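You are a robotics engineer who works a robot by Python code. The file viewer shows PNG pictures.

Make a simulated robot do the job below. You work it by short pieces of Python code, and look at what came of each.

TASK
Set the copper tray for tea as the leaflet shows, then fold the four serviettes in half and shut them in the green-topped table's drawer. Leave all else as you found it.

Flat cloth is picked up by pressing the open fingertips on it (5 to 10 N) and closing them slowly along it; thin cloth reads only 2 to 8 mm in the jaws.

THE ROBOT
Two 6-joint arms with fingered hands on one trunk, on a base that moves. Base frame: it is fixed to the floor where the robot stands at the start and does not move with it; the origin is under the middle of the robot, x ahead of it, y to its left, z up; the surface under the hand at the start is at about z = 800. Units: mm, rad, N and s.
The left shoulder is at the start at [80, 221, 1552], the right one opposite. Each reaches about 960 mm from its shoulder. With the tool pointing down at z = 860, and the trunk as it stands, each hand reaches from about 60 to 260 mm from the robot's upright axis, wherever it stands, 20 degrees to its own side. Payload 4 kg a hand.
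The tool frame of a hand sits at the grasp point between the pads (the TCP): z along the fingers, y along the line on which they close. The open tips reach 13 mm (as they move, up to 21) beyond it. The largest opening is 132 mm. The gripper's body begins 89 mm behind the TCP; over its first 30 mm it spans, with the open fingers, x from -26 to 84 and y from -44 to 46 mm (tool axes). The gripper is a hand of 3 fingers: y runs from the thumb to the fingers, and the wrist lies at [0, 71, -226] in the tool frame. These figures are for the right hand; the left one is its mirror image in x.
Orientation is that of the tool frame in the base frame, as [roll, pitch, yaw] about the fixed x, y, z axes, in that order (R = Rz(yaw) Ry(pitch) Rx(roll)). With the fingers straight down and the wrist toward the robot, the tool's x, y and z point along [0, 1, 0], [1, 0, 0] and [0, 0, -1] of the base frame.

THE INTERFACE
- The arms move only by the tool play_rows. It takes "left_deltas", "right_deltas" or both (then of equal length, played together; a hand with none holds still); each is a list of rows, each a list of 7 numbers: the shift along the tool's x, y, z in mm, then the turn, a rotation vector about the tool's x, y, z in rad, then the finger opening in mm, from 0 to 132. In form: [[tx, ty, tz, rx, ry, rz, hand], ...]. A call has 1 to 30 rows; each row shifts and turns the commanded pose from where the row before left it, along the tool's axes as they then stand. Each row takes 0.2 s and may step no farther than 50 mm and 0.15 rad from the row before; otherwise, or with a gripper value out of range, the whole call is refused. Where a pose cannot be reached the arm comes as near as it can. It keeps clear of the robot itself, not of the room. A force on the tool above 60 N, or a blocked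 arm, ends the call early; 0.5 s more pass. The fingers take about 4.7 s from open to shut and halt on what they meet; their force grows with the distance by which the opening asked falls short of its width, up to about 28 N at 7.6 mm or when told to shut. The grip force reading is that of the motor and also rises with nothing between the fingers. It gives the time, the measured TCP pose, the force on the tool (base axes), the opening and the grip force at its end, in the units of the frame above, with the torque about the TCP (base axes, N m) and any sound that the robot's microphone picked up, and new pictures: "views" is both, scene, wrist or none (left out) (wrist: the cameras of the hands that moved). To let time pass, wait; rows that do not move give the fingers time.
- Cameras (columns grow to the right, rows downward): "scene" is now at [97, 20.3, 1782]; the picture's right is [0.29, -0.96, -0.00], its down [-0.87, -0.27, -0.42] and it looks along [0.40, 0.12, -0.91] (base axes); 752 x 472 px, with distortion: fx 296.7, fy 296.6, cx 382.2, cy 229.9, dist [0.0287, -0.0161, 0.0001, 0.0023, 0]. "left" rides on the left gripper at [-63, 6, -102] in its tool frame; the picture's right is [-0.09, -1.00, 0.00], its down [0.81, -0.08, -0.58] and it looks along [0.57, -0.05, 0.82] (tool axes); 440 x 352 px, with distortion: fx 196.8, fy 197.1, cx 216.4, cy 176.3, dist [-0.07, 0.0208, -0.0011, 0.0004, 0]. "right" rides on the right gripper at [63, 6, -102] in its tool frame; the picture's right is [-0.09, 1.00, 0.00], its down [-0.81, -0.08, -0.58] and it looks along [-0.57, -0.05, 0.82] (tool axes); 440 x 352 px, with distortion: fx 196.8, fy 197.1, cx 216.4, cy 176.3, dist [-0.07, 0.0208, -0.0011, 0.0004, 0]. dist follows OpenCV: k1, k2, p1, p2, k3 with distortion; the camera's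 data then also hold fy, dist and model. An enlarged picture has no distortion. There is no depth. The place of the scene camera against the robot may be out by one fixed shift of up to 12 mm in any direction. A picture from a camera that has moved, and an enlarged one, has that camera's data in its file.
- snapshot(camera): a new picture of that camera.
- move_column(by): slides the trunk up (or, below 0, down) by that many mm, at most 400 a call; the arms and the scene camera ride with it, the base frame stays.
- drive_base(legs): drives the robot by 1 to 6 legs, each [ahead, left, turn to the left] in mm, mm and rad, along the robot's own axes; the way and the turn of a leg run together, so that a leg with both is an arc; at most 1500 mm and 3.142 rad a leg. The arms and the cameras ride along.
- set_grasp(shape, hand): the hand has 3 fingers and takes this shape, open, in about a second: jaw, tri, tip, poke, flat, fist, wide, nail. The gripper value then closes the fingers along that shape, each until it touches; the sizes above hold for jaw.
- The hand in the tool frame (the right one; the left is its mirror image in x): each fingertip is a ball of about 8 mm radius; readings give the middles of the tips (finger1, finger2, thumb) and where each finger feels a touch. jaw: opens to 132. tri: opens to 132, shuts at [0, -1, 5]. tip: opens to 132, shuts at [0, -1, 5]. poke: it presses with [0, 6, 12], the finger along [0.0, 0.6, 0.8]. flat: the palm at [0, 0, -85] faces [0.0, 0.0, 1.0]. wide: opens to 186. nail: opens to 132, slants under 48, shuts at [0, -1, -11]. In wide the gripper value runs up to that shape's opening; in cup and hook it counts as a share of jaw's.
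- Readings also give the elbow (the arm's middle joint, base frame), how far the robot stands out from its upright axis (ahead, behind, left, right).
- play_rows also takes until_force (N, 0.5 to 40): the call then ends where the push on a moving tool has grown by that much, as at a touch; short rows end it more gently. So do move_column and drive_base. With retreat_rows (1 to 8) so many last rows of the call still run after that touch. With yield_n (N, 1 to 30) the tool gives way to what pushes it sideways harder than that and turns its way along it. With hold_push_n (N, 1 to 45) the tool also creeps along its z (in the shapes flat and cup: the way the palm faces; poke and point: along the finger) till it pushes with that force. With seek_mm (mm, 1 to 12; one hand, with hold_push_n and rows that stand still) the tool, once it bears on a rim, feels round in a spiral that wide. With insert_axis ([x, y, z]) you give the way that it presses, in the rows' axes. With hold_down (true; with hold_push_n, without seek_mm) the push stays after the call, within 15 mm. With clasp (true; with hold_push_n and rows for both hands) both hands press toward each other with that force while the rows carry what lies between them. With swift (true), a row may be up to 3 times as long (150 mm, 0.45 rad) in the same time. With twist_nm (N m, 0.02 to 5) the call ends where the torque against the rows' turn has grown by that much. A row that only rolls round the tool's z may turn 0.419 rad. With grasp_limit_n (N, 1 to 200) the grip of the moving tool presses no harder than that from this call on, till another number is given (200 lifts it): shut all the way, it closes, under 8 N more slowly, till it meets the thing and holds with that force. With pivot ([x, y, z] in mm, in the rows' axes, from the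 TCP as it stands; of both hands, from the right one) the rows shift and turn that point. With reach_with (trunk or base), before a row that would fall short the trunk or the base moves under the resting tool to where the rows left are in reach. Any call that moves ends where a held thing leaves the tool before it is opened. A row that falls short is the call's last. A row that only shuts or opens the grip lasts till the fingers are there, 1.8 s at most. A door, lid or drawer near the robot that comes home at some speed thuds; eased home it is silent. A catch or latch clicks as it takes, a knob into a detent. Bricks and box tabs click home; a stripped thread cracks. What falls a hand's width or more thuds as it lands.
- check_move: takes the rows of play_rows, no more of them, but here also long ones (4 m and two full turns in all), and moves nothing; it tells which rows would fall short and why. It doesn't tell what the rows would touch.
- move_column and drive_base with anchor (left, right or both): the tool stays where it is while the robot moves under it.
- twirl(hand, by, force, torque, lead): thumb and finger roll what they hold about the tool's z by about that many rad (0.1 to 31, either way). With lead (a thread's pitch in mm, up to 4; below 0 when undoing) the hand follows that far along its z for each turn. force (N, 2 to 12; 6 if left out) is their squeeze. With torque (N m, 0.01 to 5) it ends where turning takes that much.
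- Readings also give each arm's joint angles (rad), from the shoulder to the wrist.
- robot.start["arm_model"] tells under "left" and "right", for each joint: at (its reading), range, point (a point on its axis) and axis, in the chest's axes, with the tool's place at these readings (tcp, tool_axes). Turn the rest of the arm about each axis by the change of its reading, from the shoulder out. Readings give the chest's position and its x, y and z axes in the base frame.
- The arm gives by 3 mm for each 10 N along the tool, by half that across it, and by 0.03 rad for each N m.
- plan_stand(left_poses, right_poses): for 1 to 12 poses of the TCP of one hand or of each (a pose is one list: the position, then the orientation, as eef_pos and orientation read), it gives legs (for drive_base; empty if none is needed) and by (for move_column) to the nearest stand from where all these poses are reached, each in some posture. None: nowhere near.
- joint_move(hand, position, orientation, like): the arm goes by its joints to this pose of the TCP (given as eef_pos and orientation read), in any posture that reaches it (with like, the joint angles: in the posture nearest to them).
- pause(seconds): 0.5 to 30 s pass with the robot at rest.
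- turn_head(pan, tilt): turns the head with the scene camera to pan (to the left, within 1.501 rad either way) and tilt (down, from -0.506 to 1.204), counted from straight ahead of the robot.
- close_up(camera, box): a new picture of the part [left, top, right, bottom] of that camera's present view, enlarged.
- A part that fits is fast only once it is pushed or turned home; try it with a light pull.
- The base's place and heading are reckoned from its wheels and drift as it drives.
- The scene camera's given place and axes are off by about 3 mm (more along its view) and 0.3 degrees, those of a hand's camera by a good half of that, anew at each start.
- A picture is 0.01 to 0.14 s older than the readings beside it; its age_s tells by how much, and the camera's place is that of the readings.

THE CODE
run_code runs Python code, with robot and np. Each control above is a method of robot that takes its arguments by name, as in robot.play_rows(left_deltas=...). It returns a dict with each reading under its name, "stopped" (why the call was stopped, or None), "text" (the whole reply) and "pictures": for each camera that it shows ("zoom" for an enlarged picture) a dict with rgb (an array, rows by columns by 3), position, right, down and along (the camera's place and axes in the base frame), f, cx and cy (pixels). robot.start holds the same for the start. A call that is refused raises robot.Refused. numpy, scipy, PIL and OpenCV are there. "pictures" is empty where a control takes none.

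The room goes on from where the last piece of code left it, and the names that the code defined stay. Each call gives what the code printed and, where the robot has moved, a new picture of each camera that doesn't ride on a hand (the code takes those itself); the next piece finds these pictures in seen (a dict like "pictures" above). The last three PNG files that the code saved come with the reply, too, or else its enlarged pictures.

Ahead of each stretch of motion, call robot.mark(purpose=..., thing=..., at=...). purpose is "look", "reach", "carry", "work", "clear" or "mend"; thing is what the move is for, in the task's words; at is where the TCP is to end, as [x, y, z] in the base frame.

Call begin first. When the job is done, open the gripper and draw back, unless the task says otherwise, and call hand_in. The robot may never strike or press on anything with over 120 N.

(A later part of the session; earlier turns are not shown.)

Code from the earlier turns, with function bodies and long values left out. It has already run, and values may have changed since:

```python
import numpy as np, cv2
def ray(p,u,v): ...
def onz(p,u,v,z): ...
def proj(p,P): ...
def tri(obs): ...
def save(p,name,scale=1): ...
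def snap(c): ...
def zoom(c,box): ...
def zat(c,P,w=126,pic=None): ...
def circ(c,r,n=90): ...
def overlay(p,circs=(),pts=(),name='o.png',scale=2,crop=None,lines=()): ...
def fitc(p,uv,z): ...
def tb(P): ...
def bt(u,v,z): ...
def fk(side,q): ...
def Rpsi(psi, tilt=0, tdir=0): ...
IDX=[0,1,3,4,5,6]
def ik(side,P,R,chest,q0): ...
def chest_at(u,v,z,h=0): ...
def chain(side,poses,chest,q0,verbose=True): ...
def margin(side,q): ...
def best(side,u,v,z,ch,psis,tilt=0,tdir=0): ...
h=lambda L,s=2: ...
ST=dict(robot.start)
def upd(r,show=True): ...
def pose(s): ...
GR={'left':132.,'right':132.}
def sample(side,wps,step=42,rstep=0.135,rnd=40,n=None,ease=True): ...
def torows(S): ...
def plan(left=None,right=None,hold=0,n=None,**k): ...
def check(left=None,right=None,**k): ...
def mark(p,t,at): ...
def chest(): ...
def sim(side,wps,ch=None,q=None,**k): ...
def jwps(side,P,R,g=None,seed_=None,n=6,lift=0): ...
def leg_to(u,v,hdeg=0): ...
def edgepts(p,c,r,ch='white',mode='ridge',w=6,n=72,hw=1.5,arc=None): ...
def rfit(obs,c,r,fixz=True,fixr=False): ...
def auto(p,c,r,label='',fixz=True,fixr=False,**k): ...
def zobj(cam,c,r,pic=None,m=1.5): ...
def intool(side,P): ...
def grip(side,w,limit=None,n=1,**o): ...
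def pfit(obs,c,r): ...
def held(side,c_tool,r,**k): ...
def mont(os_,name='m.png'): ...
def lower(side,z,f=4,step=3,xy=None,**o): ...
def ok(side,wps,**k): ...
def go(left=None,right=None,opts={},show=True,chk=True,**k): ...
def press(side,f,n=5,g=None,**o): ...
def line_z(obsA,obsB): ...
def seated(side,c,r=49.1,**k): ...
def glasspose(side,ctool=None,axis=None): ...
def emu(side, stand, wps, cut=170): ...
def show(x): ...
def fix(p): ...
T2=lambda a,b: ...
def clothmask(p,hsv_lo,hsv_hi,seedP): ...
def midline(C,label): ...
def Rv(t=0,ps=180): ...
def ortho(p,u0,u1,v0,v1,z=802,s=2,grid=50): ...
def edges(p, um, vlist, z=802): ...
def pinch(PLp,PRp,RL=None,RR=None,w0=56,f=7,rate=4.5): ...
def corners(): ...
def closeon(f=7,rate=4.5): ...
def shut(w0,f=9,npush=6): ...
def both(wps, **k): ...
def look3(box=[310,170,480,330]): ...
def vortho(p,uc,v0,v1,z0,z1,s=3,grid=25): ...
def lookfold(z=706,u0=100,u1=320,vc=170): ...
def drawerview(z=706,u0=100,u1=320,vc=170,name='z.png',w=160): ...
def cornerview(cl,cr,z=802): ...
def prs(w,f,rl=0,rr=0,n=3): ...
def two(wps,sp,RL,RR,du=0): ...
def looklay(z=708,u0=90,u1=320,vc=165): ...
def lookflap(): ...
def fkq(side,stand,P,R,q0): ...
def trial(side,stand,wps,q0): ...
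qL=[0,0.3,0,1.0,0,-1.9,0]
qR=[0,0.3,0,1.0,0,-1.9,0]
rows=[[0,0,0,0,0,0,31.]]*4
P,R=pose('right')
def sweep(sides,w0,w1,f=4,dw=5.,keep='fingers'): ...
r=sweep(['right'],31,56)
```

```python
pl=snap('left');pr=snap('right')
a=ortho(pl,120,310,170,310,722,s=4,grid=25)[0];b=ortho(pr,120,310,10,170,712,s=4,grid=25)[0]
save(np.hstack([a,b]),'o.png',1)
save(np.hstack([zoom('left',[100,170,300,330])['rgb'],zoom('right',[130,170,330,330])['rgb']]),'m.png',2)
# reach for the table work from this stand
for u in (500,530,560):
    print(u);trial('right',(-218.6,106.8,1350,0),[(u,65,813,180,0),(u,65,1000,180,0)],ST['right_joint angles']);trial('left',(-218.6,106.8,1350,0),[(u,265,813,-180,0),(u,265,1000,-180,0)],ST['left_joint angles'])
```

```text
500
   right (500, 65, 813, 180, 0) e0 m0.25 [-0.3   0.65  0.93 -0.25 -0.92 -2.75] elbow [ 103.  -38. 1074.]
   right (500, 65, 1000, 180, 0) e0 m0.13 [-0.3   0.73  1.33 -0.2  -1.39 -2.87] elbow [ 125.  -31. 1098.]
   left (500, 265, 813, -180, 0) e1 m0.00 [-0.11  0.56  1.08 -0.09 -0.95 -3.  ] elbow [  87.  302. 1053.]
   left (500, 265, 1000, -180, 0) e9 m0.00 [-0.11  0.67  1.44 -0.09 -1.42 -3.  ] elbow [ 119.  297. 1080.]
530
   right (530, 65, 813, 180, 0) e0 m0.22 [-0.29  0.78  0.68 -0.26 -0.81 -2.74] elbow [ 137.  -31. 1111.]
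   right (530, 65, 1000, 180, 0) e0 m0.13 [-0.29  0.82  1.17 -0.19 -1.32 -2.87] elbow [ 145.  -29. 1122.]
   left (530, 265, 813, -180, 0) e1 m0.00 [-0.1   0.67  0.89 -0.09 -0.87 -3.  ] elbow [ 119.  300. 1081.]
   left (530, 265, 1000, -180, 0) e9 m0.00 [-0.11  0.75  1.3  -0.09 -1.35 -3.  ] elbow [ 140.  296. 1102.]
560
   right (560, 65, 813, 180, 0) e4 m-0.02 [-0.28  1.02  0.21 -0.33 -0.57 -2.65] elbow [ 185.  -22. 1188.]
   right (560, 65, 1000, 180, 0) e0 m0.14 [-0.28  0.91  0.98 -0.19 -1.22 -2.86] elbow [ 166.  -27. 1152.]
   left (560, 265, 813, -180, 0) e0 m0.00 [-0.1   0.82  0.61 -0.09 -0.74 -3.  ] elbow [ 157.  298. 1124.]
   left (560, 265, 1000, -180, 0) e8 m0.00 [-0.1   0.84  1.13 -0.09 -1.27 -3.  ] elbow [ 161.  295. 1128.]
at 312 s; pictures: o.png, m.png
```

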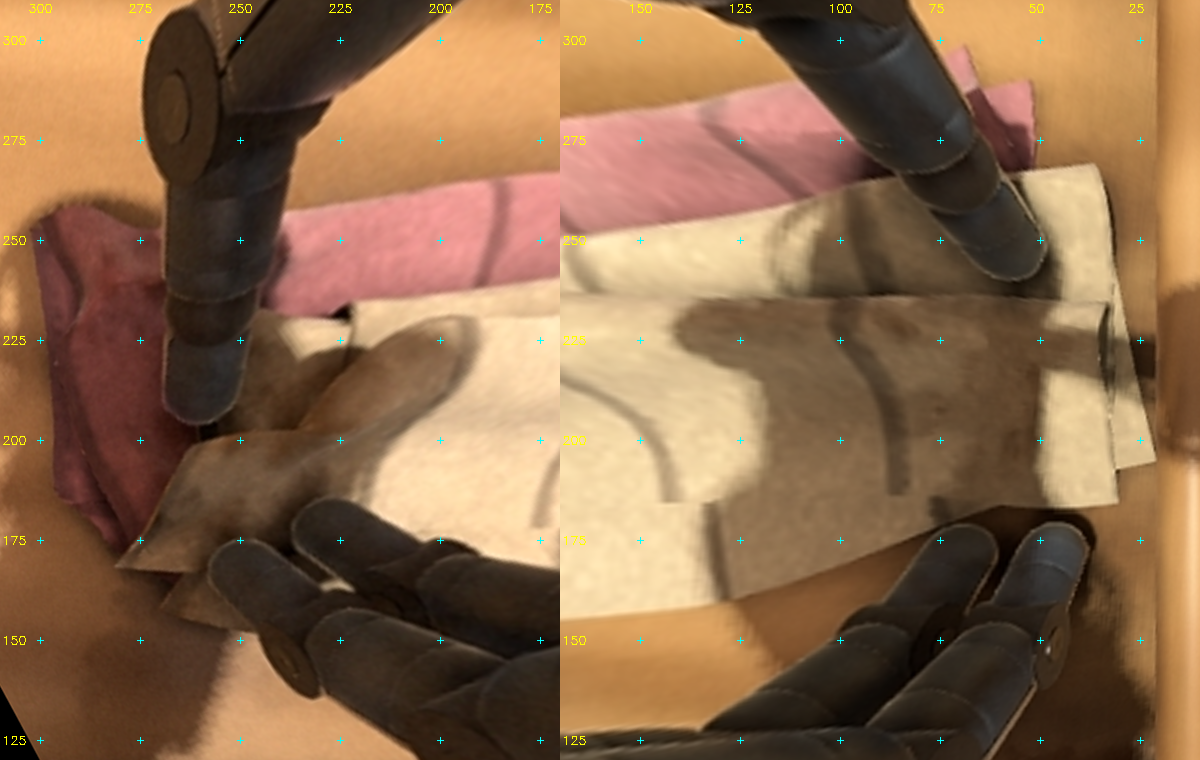

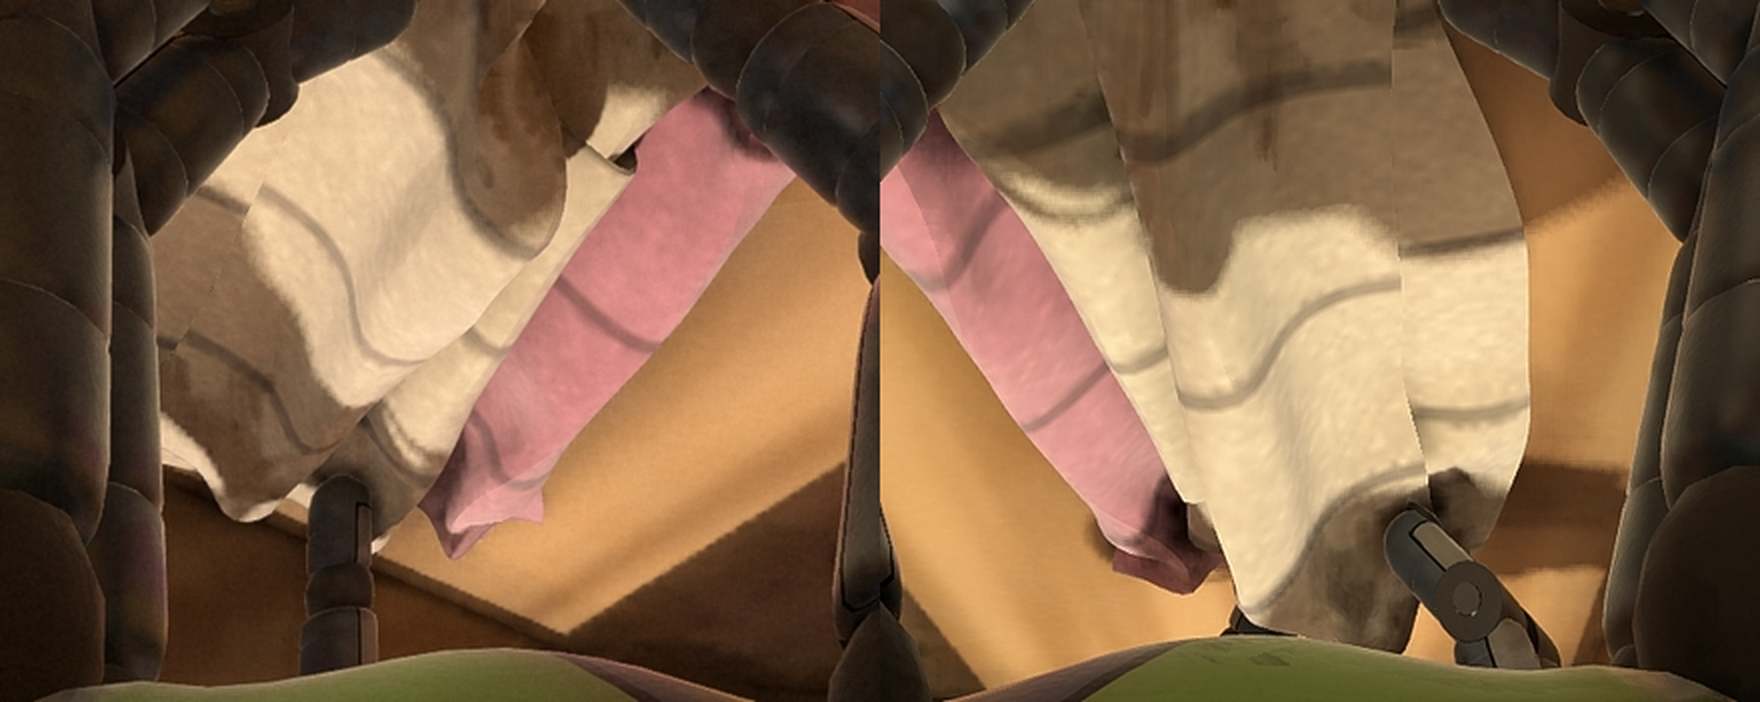

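```python
mark('mend','yellow serviette',bt(199,158,725))
Lw=[(bt(192,251,738),Rpsi(-168,-4,0),36),(bt(191,256,736),Rv(0),36),(bt(191,256,732),Rv(0),36)]
Rw=[(bt(207,61,733),Rv(-0.7),56),(bt(207,62,735),Rv(-0.7),20),(bt(207,62,735),Rv(-0.7),20)]
r=go(Lw,Rw,step=6,rstep=0.06,rnd=2)
r=go(right=[(bt(207,62,722),Rv(-1),20)],step=7)
r=press('right',5,n=3)
save(np.hstack([zoom('left',[120,70,320,230])['rgb'],zoom('right',[120,70,320,230])['rgb']]),'m.png',2)
```

```text
t 315.1 stopped: None
  left [191.3 255.9 732.1] psi -179.7 tilt 0.3 w 35.4 gf 0.2 F [-0.4, -0.1, -0.3]
  right [207.1  62.1 733.2] psi 179.7 tilt 1.3 w 23.8 gf 16.6 F [0.0, -0.7, -0.2]
t 316.1 stopped: None
  left [191.4 255.9 732.1] psi -179.7 tilt 0.4 w 35.4 gf 0.1 F [-0.4, 0.0, -0.2]
  right [206.8  62.1 722. ] psi -179.9 tilt 0.9 w 19.7 gf 0.0 F [0.1, -0.6, 0.3]
t 317.0 stopped: None
  left [191.  256.  732.2] psi -179.7 tilt 0.4 w 35.4 gf 0.0 F [-0.2, -0.2, -0.3]
  right [207.2  61.8 719.2] psi -179.8 tilt 0.6 w 20.1 gf 0.1 F [0.3, 0.4, 5.0]
mean [0.01, -0.37, 1.85] tq [0.05, -0.08, 0.06]
at 317 s; pictures: scene, m.png
```

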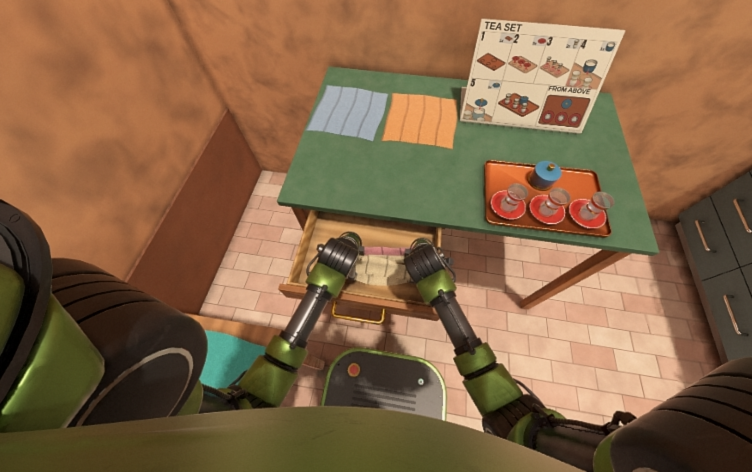

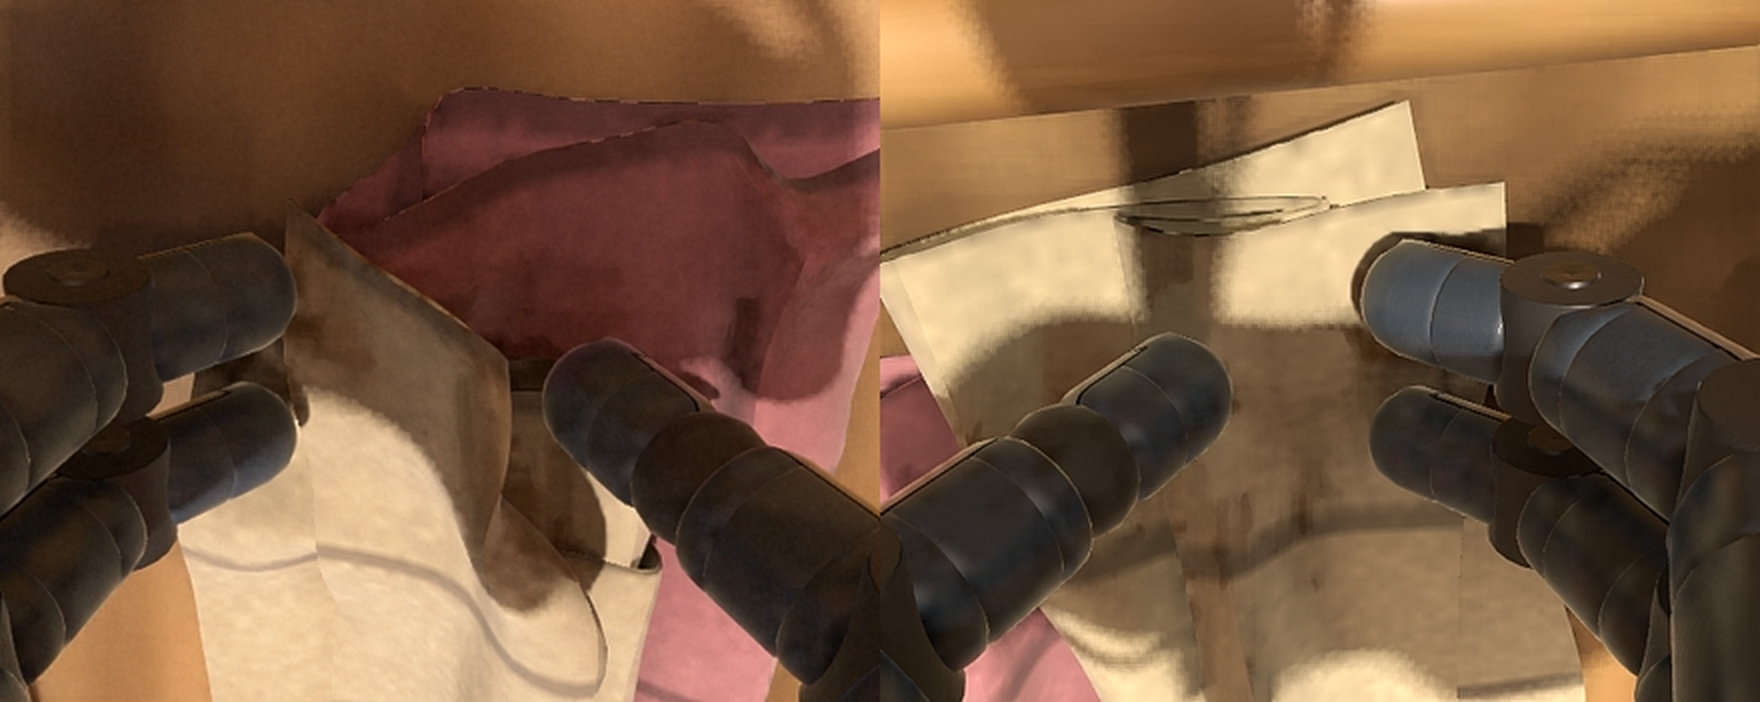

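```python
r=robot.play_rows(left_deltas=[[0,0,6,0,0,0,36.],[0,0,0,0,0,0,0.],[0,0,0,0,0,0,0.]],right_deltas=[[0,0,0.5,0,0,0,20.],[0,0,0,0,0,0,0.],[0,0,0,0,0,0,0.]],grasp_limit_n=200);GR['left']=GR['right']=0;upd(r)
print(r['left_fingertips'],r['right_fingertips'])
r=go([(bt(197,256,775),Rv(0))],[(bt(211,62,770),Rv(0))],step=14)
print(r['left_fingertips'],r['right_fingertips'])
lookflap()
```

```text
t 319.5 stopped: None
  left [191.  256.  726.6] psi -179.7 tilt 0.4 w 0.0 gf 27.4 F [-0.3, 0.2, 0.7]
  right [206.7  61.9 719. ] psi -179.8 tilt 0.7 w 0.3 gf 27.9 F [-1.0, -0.8, 6.4]
[[-12.4, 5.1, 6.5], [12.1, 4.3, 5.5], [-0.4, -5.8, 4.9]] [[12.7, 2.2, 4.0], [-13.2, 3.2, 4.8], [-0.1, -10.8, 2.9]]
t 321.2 stopped: None
  left [196.7 256.1 774.1] psi 179.8 tilt 0.4 w 0.0 gf 27.3 F [-1.0, 0.5, -0.1]
  right [211.2  62.1 767.5] psi -179.8 tilt 0.5 w 0.3 gf 27.7 F [-0.2, -0.2, -0.1]
[[-12.4, 5.1, 6.5], [12.1, 4.3, 5.5], [-0.4, -5.8, 4.9]] [[11.8, -0.6, 2.8], [-12.0, 2.0, 4.8], [0.7, -9.7, 1.4]]
at 323 s; pictures: scene, m.png, o.png, z.png
```

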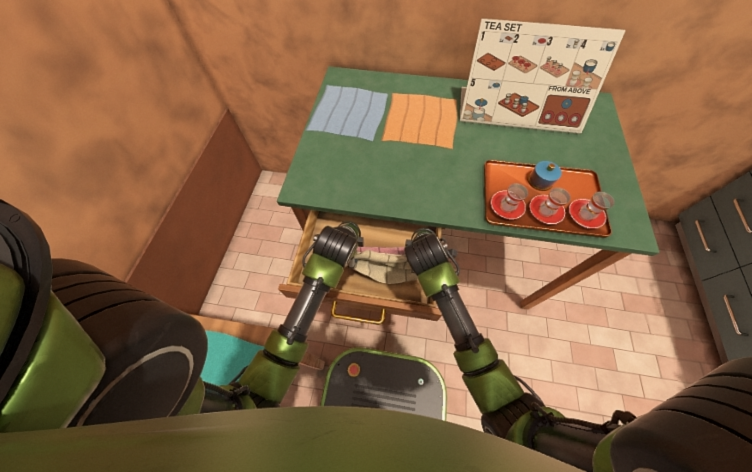

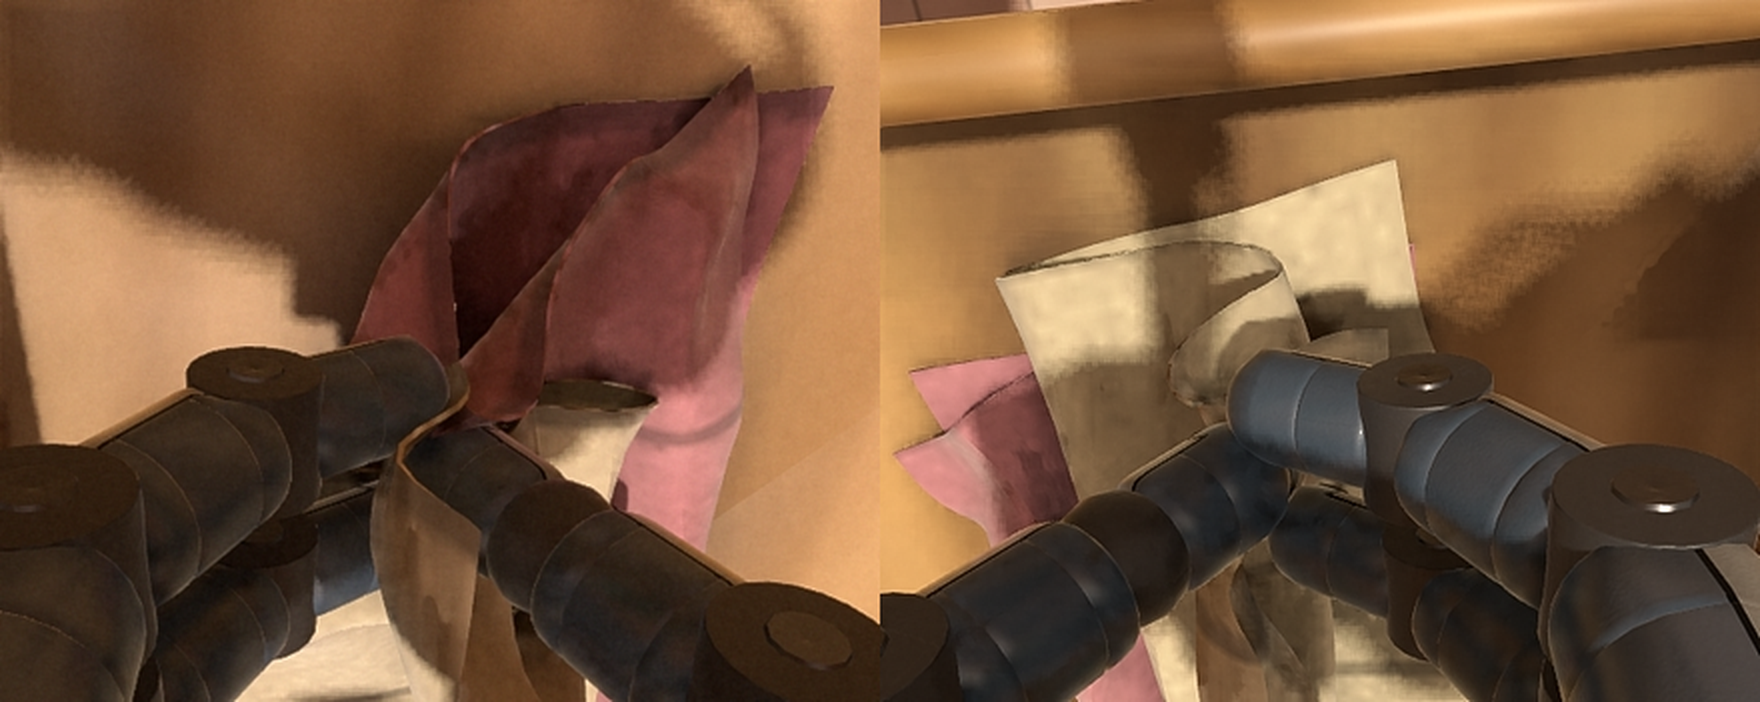

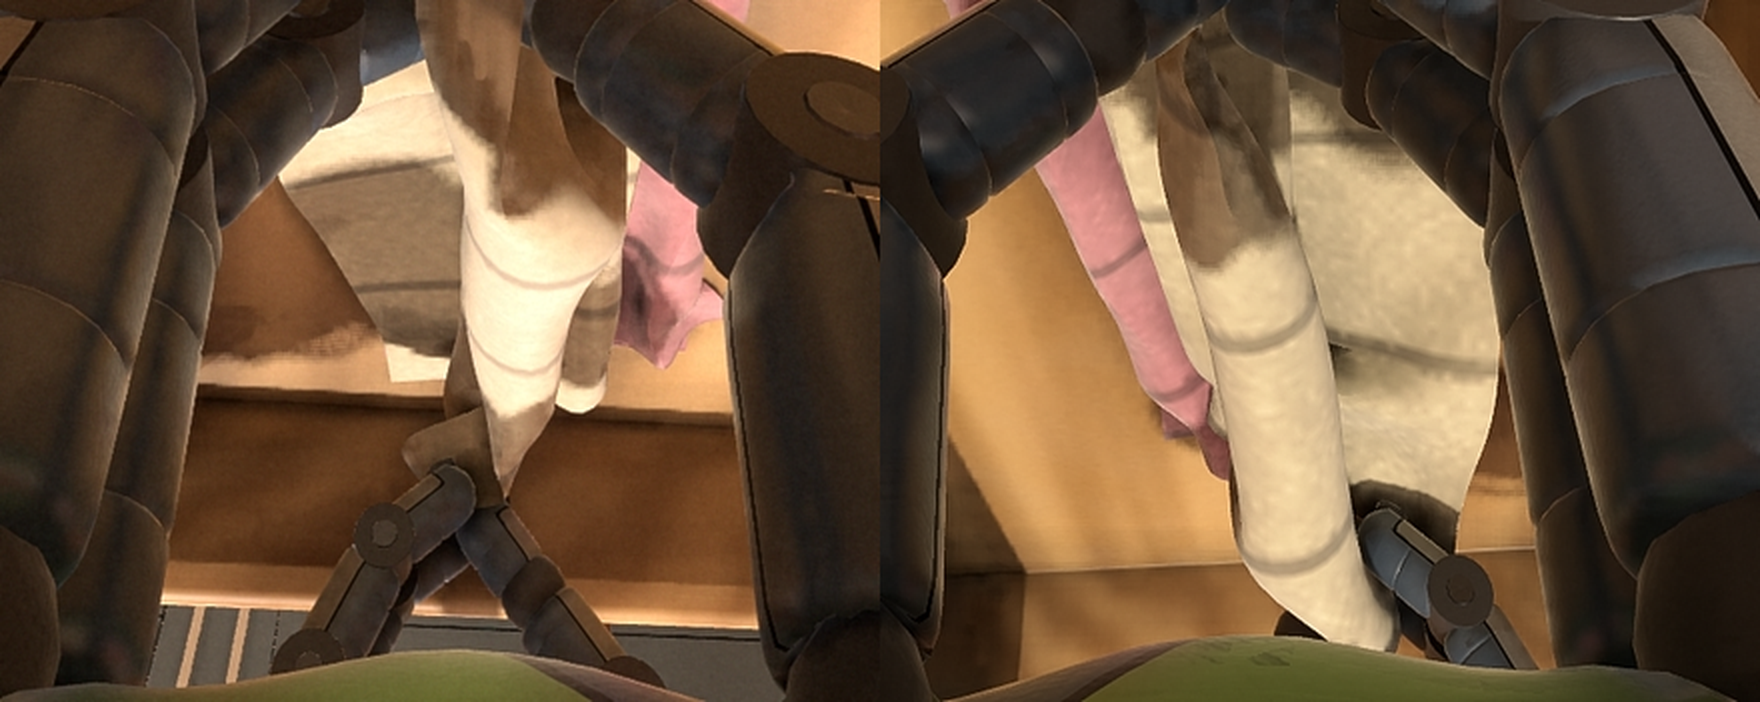

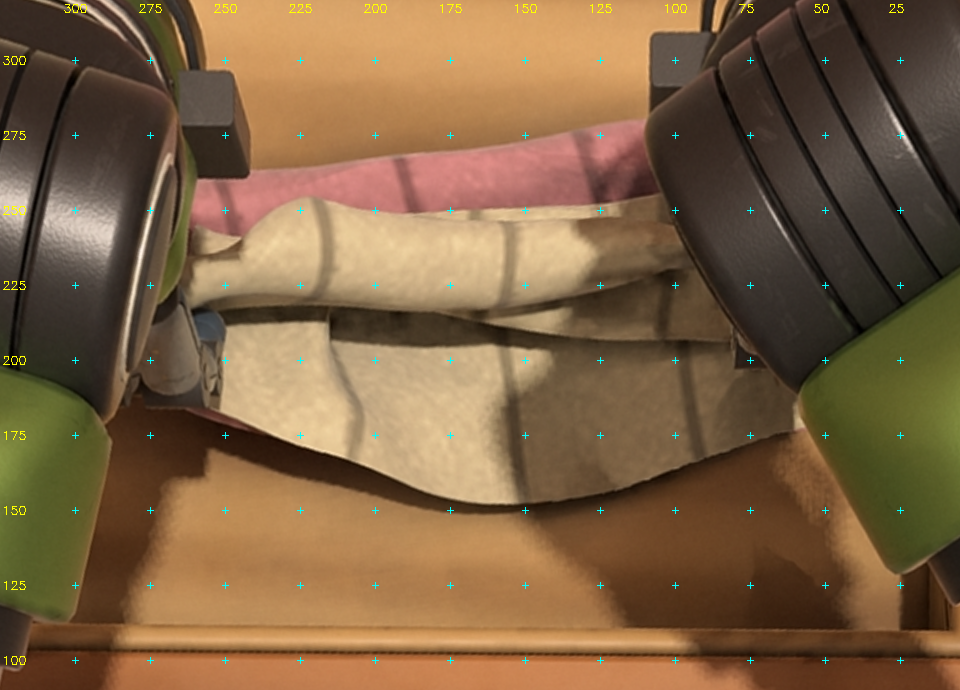

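```python
mark('mend','yellow serviette',bt(191,256,735))
r=go(left=[(bt(191,256,733),Rv(0))],step=14)
r=grip('left',34)
r=go(left=[(bt(192,254,748),Rv(0),34)],step=8)
lookflap()
```

```text
t 324.7 stopped: None
  left [191.5 256.2 733.1] psi 179.9 tilt 0.1 w 0.0 gf 28.5 F [-0.5, 0.7, 0.2]
  right [211.1  62.1 767.2] psi -179.8 tilt 0.5 w 0.3 gf 27.8 F [-0.1, -0.1, -0.2]
t 325.8 stopped: None
  left [191.5 256.2 733. ] psi 179.9 tilt 0.1 w 35.0 gf 0.1 F [-0.5, 0.8, 0.3]
  right [211.1  62.1 767.3] psi -179.8 tilt 0.5 w 0.3 gf 28.0 F [0.0, -0.2, 0.0]
[[-12.0, 26.8, 4.5], [12.2, 25.5, 5.3], [0.0, -26.1, 4.2]]
t 326.9 stopped: None
  left [191.7 253.6 748.3] psi -179.8 tilt 0.2 w 34.3 gf 0.1 F [-0.5, 0.3, -0.5]
  right [211.1  62.1 767.2] psi -179.8 tilt 0.5 w 0.3 gf 28.2 F [-0.2, -0.3, -0.1]
at 327 s; pictures: scene, m.png, o.png, z.png
```

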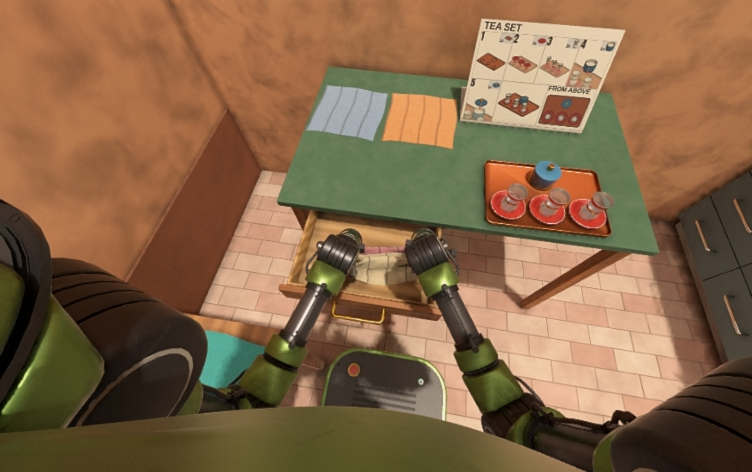

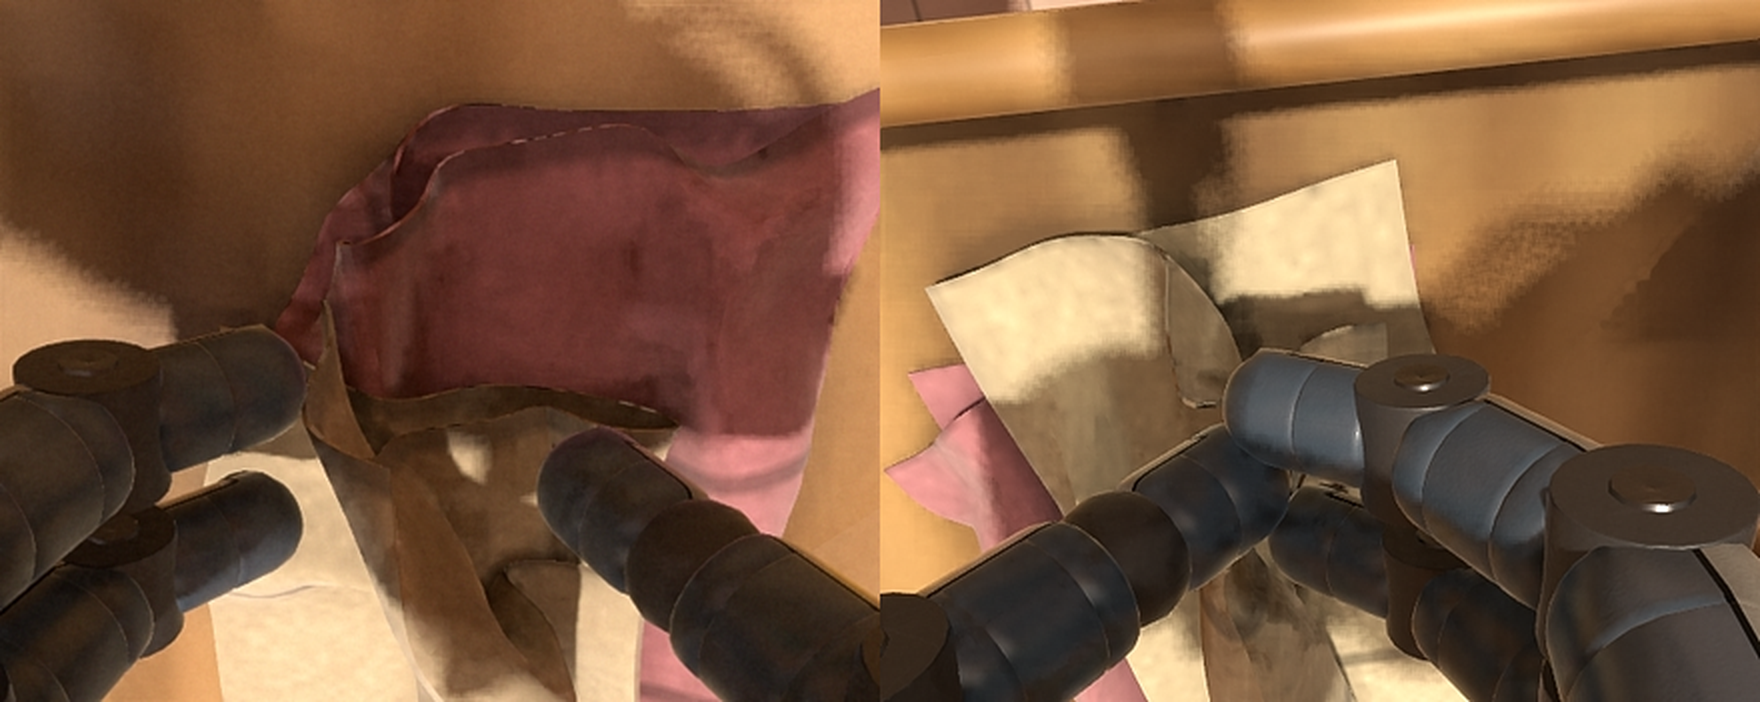

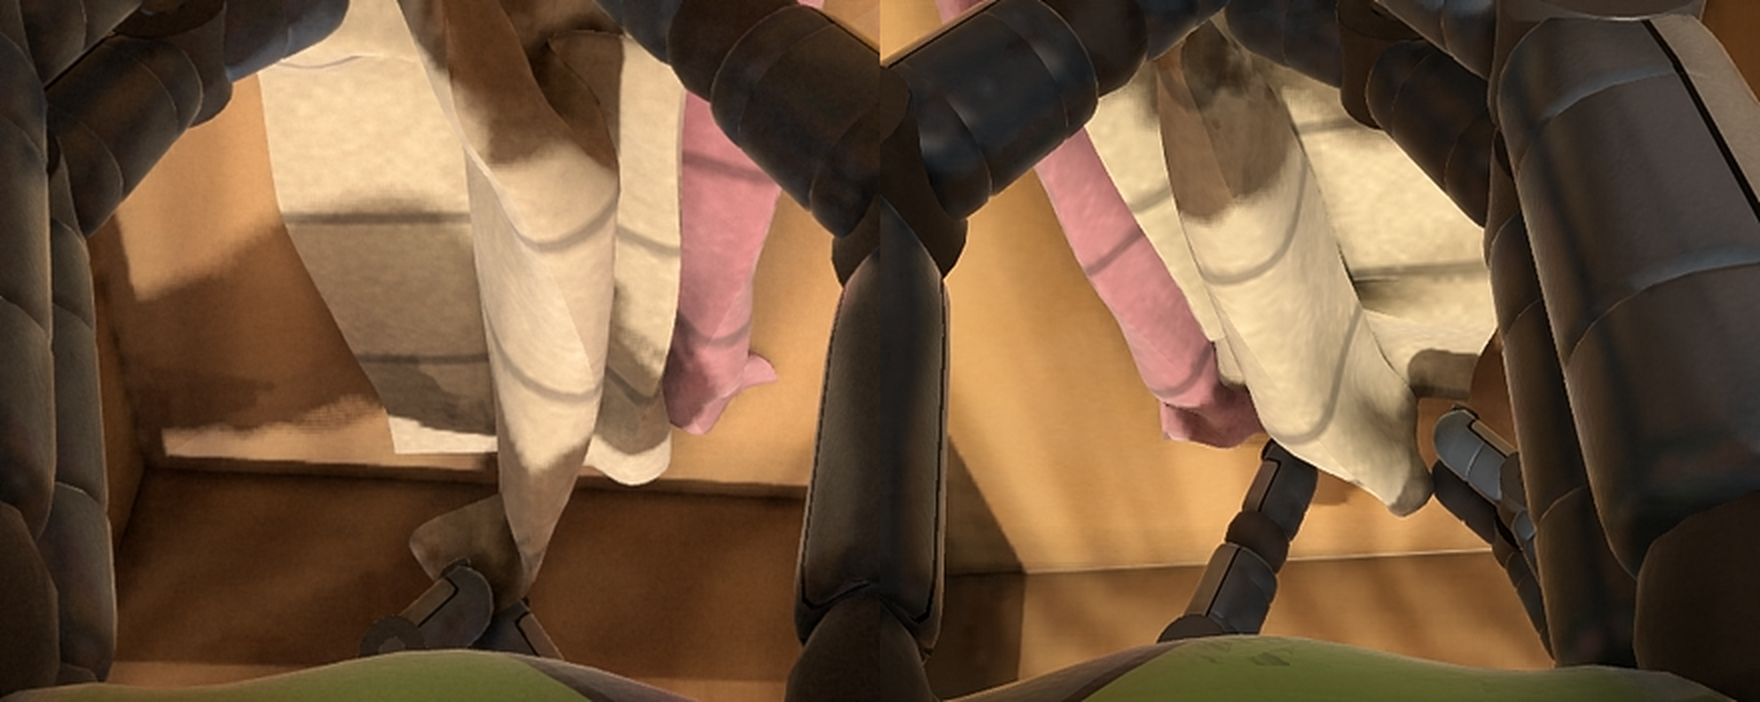

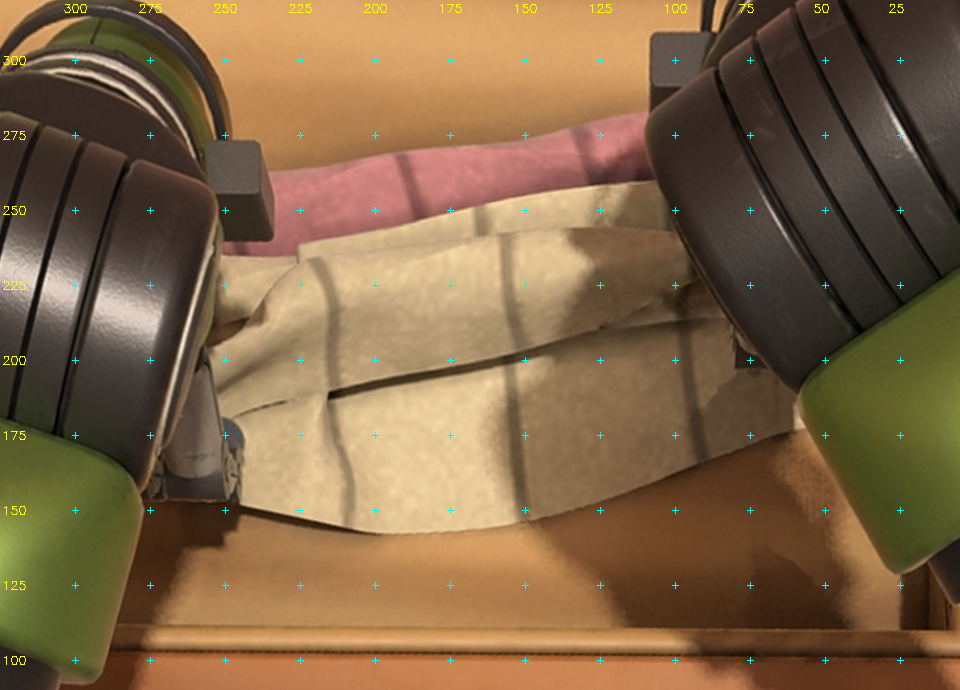

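```python
zl2=zoom('left',[120,50,320,210]);zr2=zoom('right',[130,170,330,330])
for a,b in (((378,458),(1398,515)),((305,415),(1428,490))):
    X,e=tri([(zl2,a[0]/2,a[1]/2),(zr2,(b[0]-880)/2,b[1]/2)]);print(tb(X),e)
print(tb(onz(zl2,326/2,300/2,722)),tb(onz(zl2,340/2,243/2,722)))
save(np.hstack([zoom('left',[165,105,265,205])['rgb'],zoom('right',[205,235,285,300])['rgb']]),'m.png',2)
```

```text
[185.  264.1 752.2] [1.8, 1.8]
[174.5 265.9 744.7] [1.9, 1.9]
[173.1 274.6 722. ] [175.  283.4 722. ]
at 327 s; pictures: m.png
```

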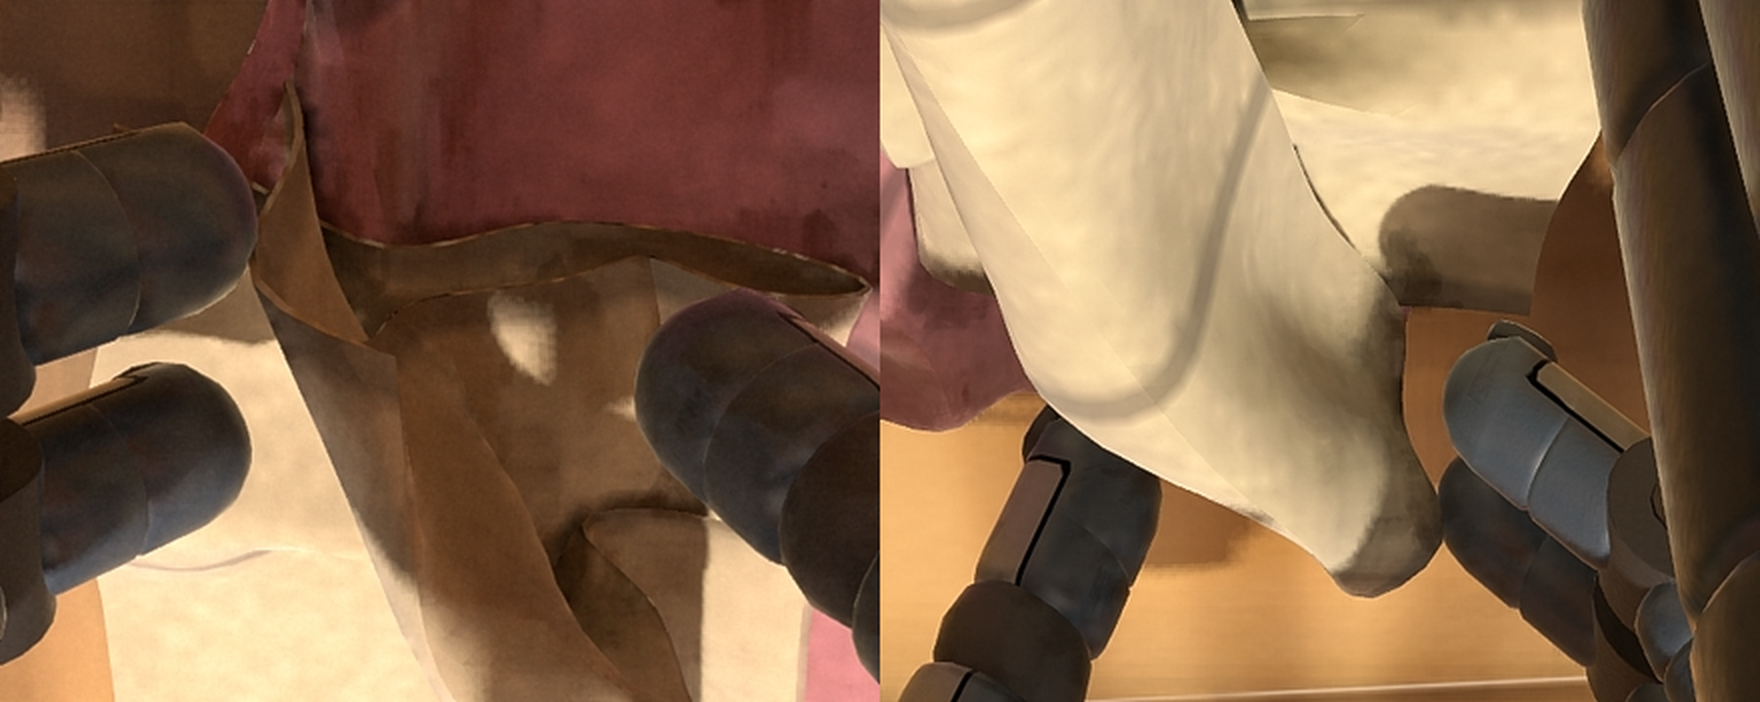

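```python
r=go(left=[(bt(187,250,745),Rv(0),34)],step=8)
r=grip('left',0,limit=200,n=2)
r=go([(bt(200,252,810),Rv(0))],[(bt(214,62,810),Rv(0))],step=14)
print(r['left_fingertips'],r['right_fingertips'])
look3([330,215,440,305])
```

```text
t 327.9 stopped: None
  left [187.3 250.4 744.5] psi -179.8 tilt 0.2 w 34.3 gf 0.0 F [-0.4, 0.7, 0.4]
  right [211.   62.1 767.3] psi -179.8 tilt 0.5 w 0.3 gf 28.2 F [0.0, -0.2, 0.0]
t 330.3 stopped: None
  left [187.2 250.4 744.9] psi -179.8 tilt 0.2 w 0.0 gf 28.1 F [-0.3, 0.8, 0.4]
  right [211.1  62.1 767.2] psi -179.8 tilt 0.5 w 0.3 gf 27.8 F [-0.1, -0.5, 0.0]
[[-11.9, 1.5, 5.3], [12.3, 5.2, 6.4], [0.6, -3.8, 3.9]]
t 332.2 stopped: None
  left [199.9 252.6 809.7] psi 179.7 tilt 0.2 w 0.0 gf 28.0 F [-0.5, 0.0, -0.7]
  right [213.4  61.8 810.7] psi 179.7 tilt 0.2 w 0.3 gf 28.2 F [0.1, -0.3, -0.4]
[[-11.9, 1.5, 5.3], [12.3, 5.2, 6.4], [0.6, -3.8, 3.9]] [[11.8, -0.6, 2.8], [-12.0, 2.0, 4.8], [0.7, -9.7, 1.4]]
at 333 s; pictures: scene, m.png, z.png
```

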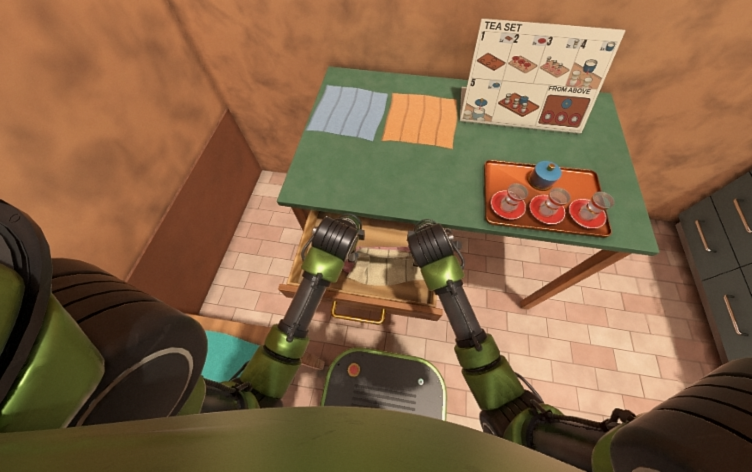

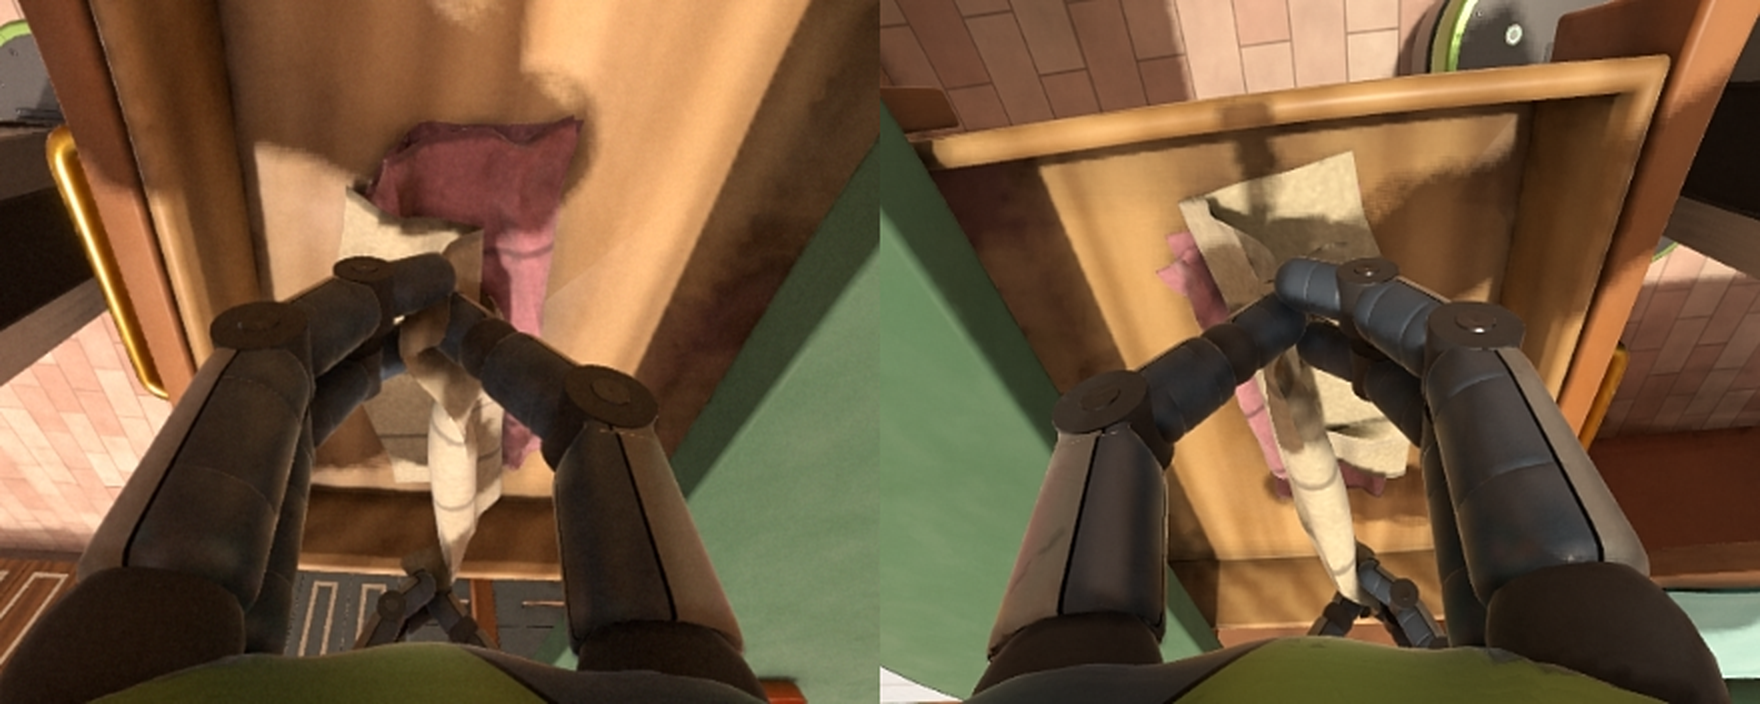

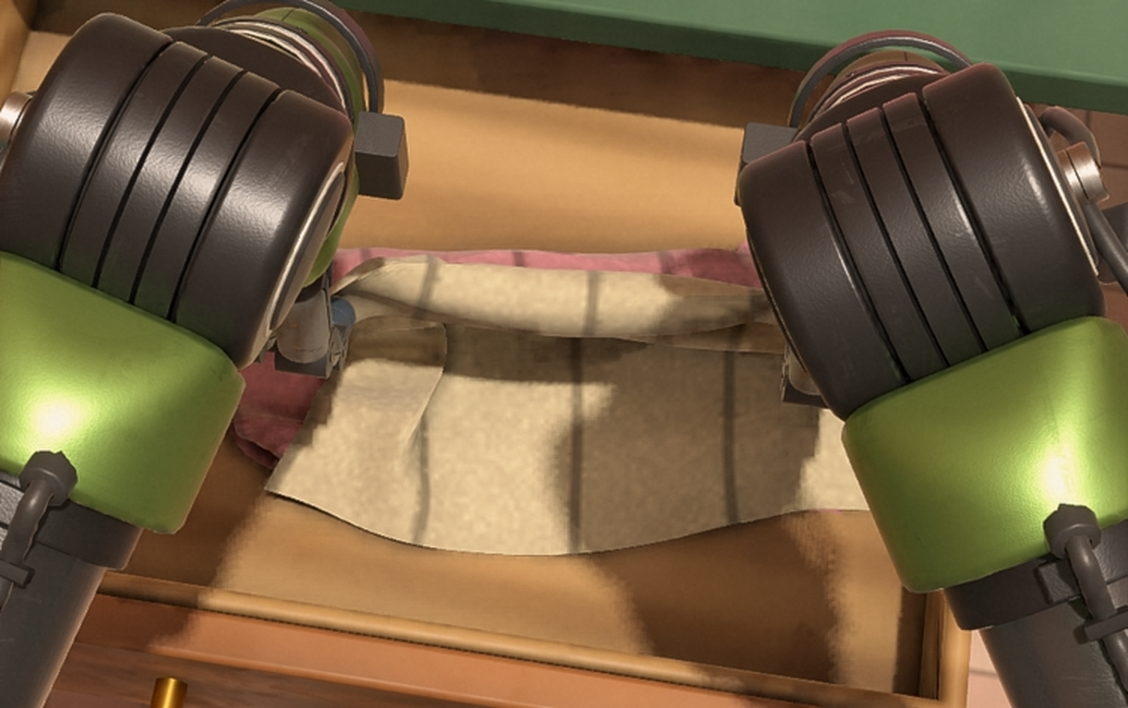

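```python
mark('mend','yellow serviette',bt(240,157,1040))
r=go([(bt(200,253,900),Rv(0)),(bt(210,253,960),Rv(0)),(bt(262,253,1035),Rv(0))],[(bt(208,61,900),Rv(0)),(bt(212,61,960),Rv(0)),(bt(262,61,1035),Rv(0))],step=22)
look3([320,170,460,300])
zl=zoom('left',[160,50,280,190]);zr=zoom('right',[160,50,280,190]);save(np.hstack([zl['rgb'],zr['rgb']]),'o.png',2)
```

```text
t 336.4 stopped: None
  left [ 262.5  253.7 1034.9] psi -179.9 tilt 0.5 w 0.0 gf 27.6 F [-0.6, 0.5, 0.2]
  right [ 261.2   60.9 1035.3] psi -179.9 tilt 0.2 w 0.0 gf 27.6 F [0.0, 0.0, -0.7]
at 338 s; pictures: scene, m.png, z.png, o.png
```

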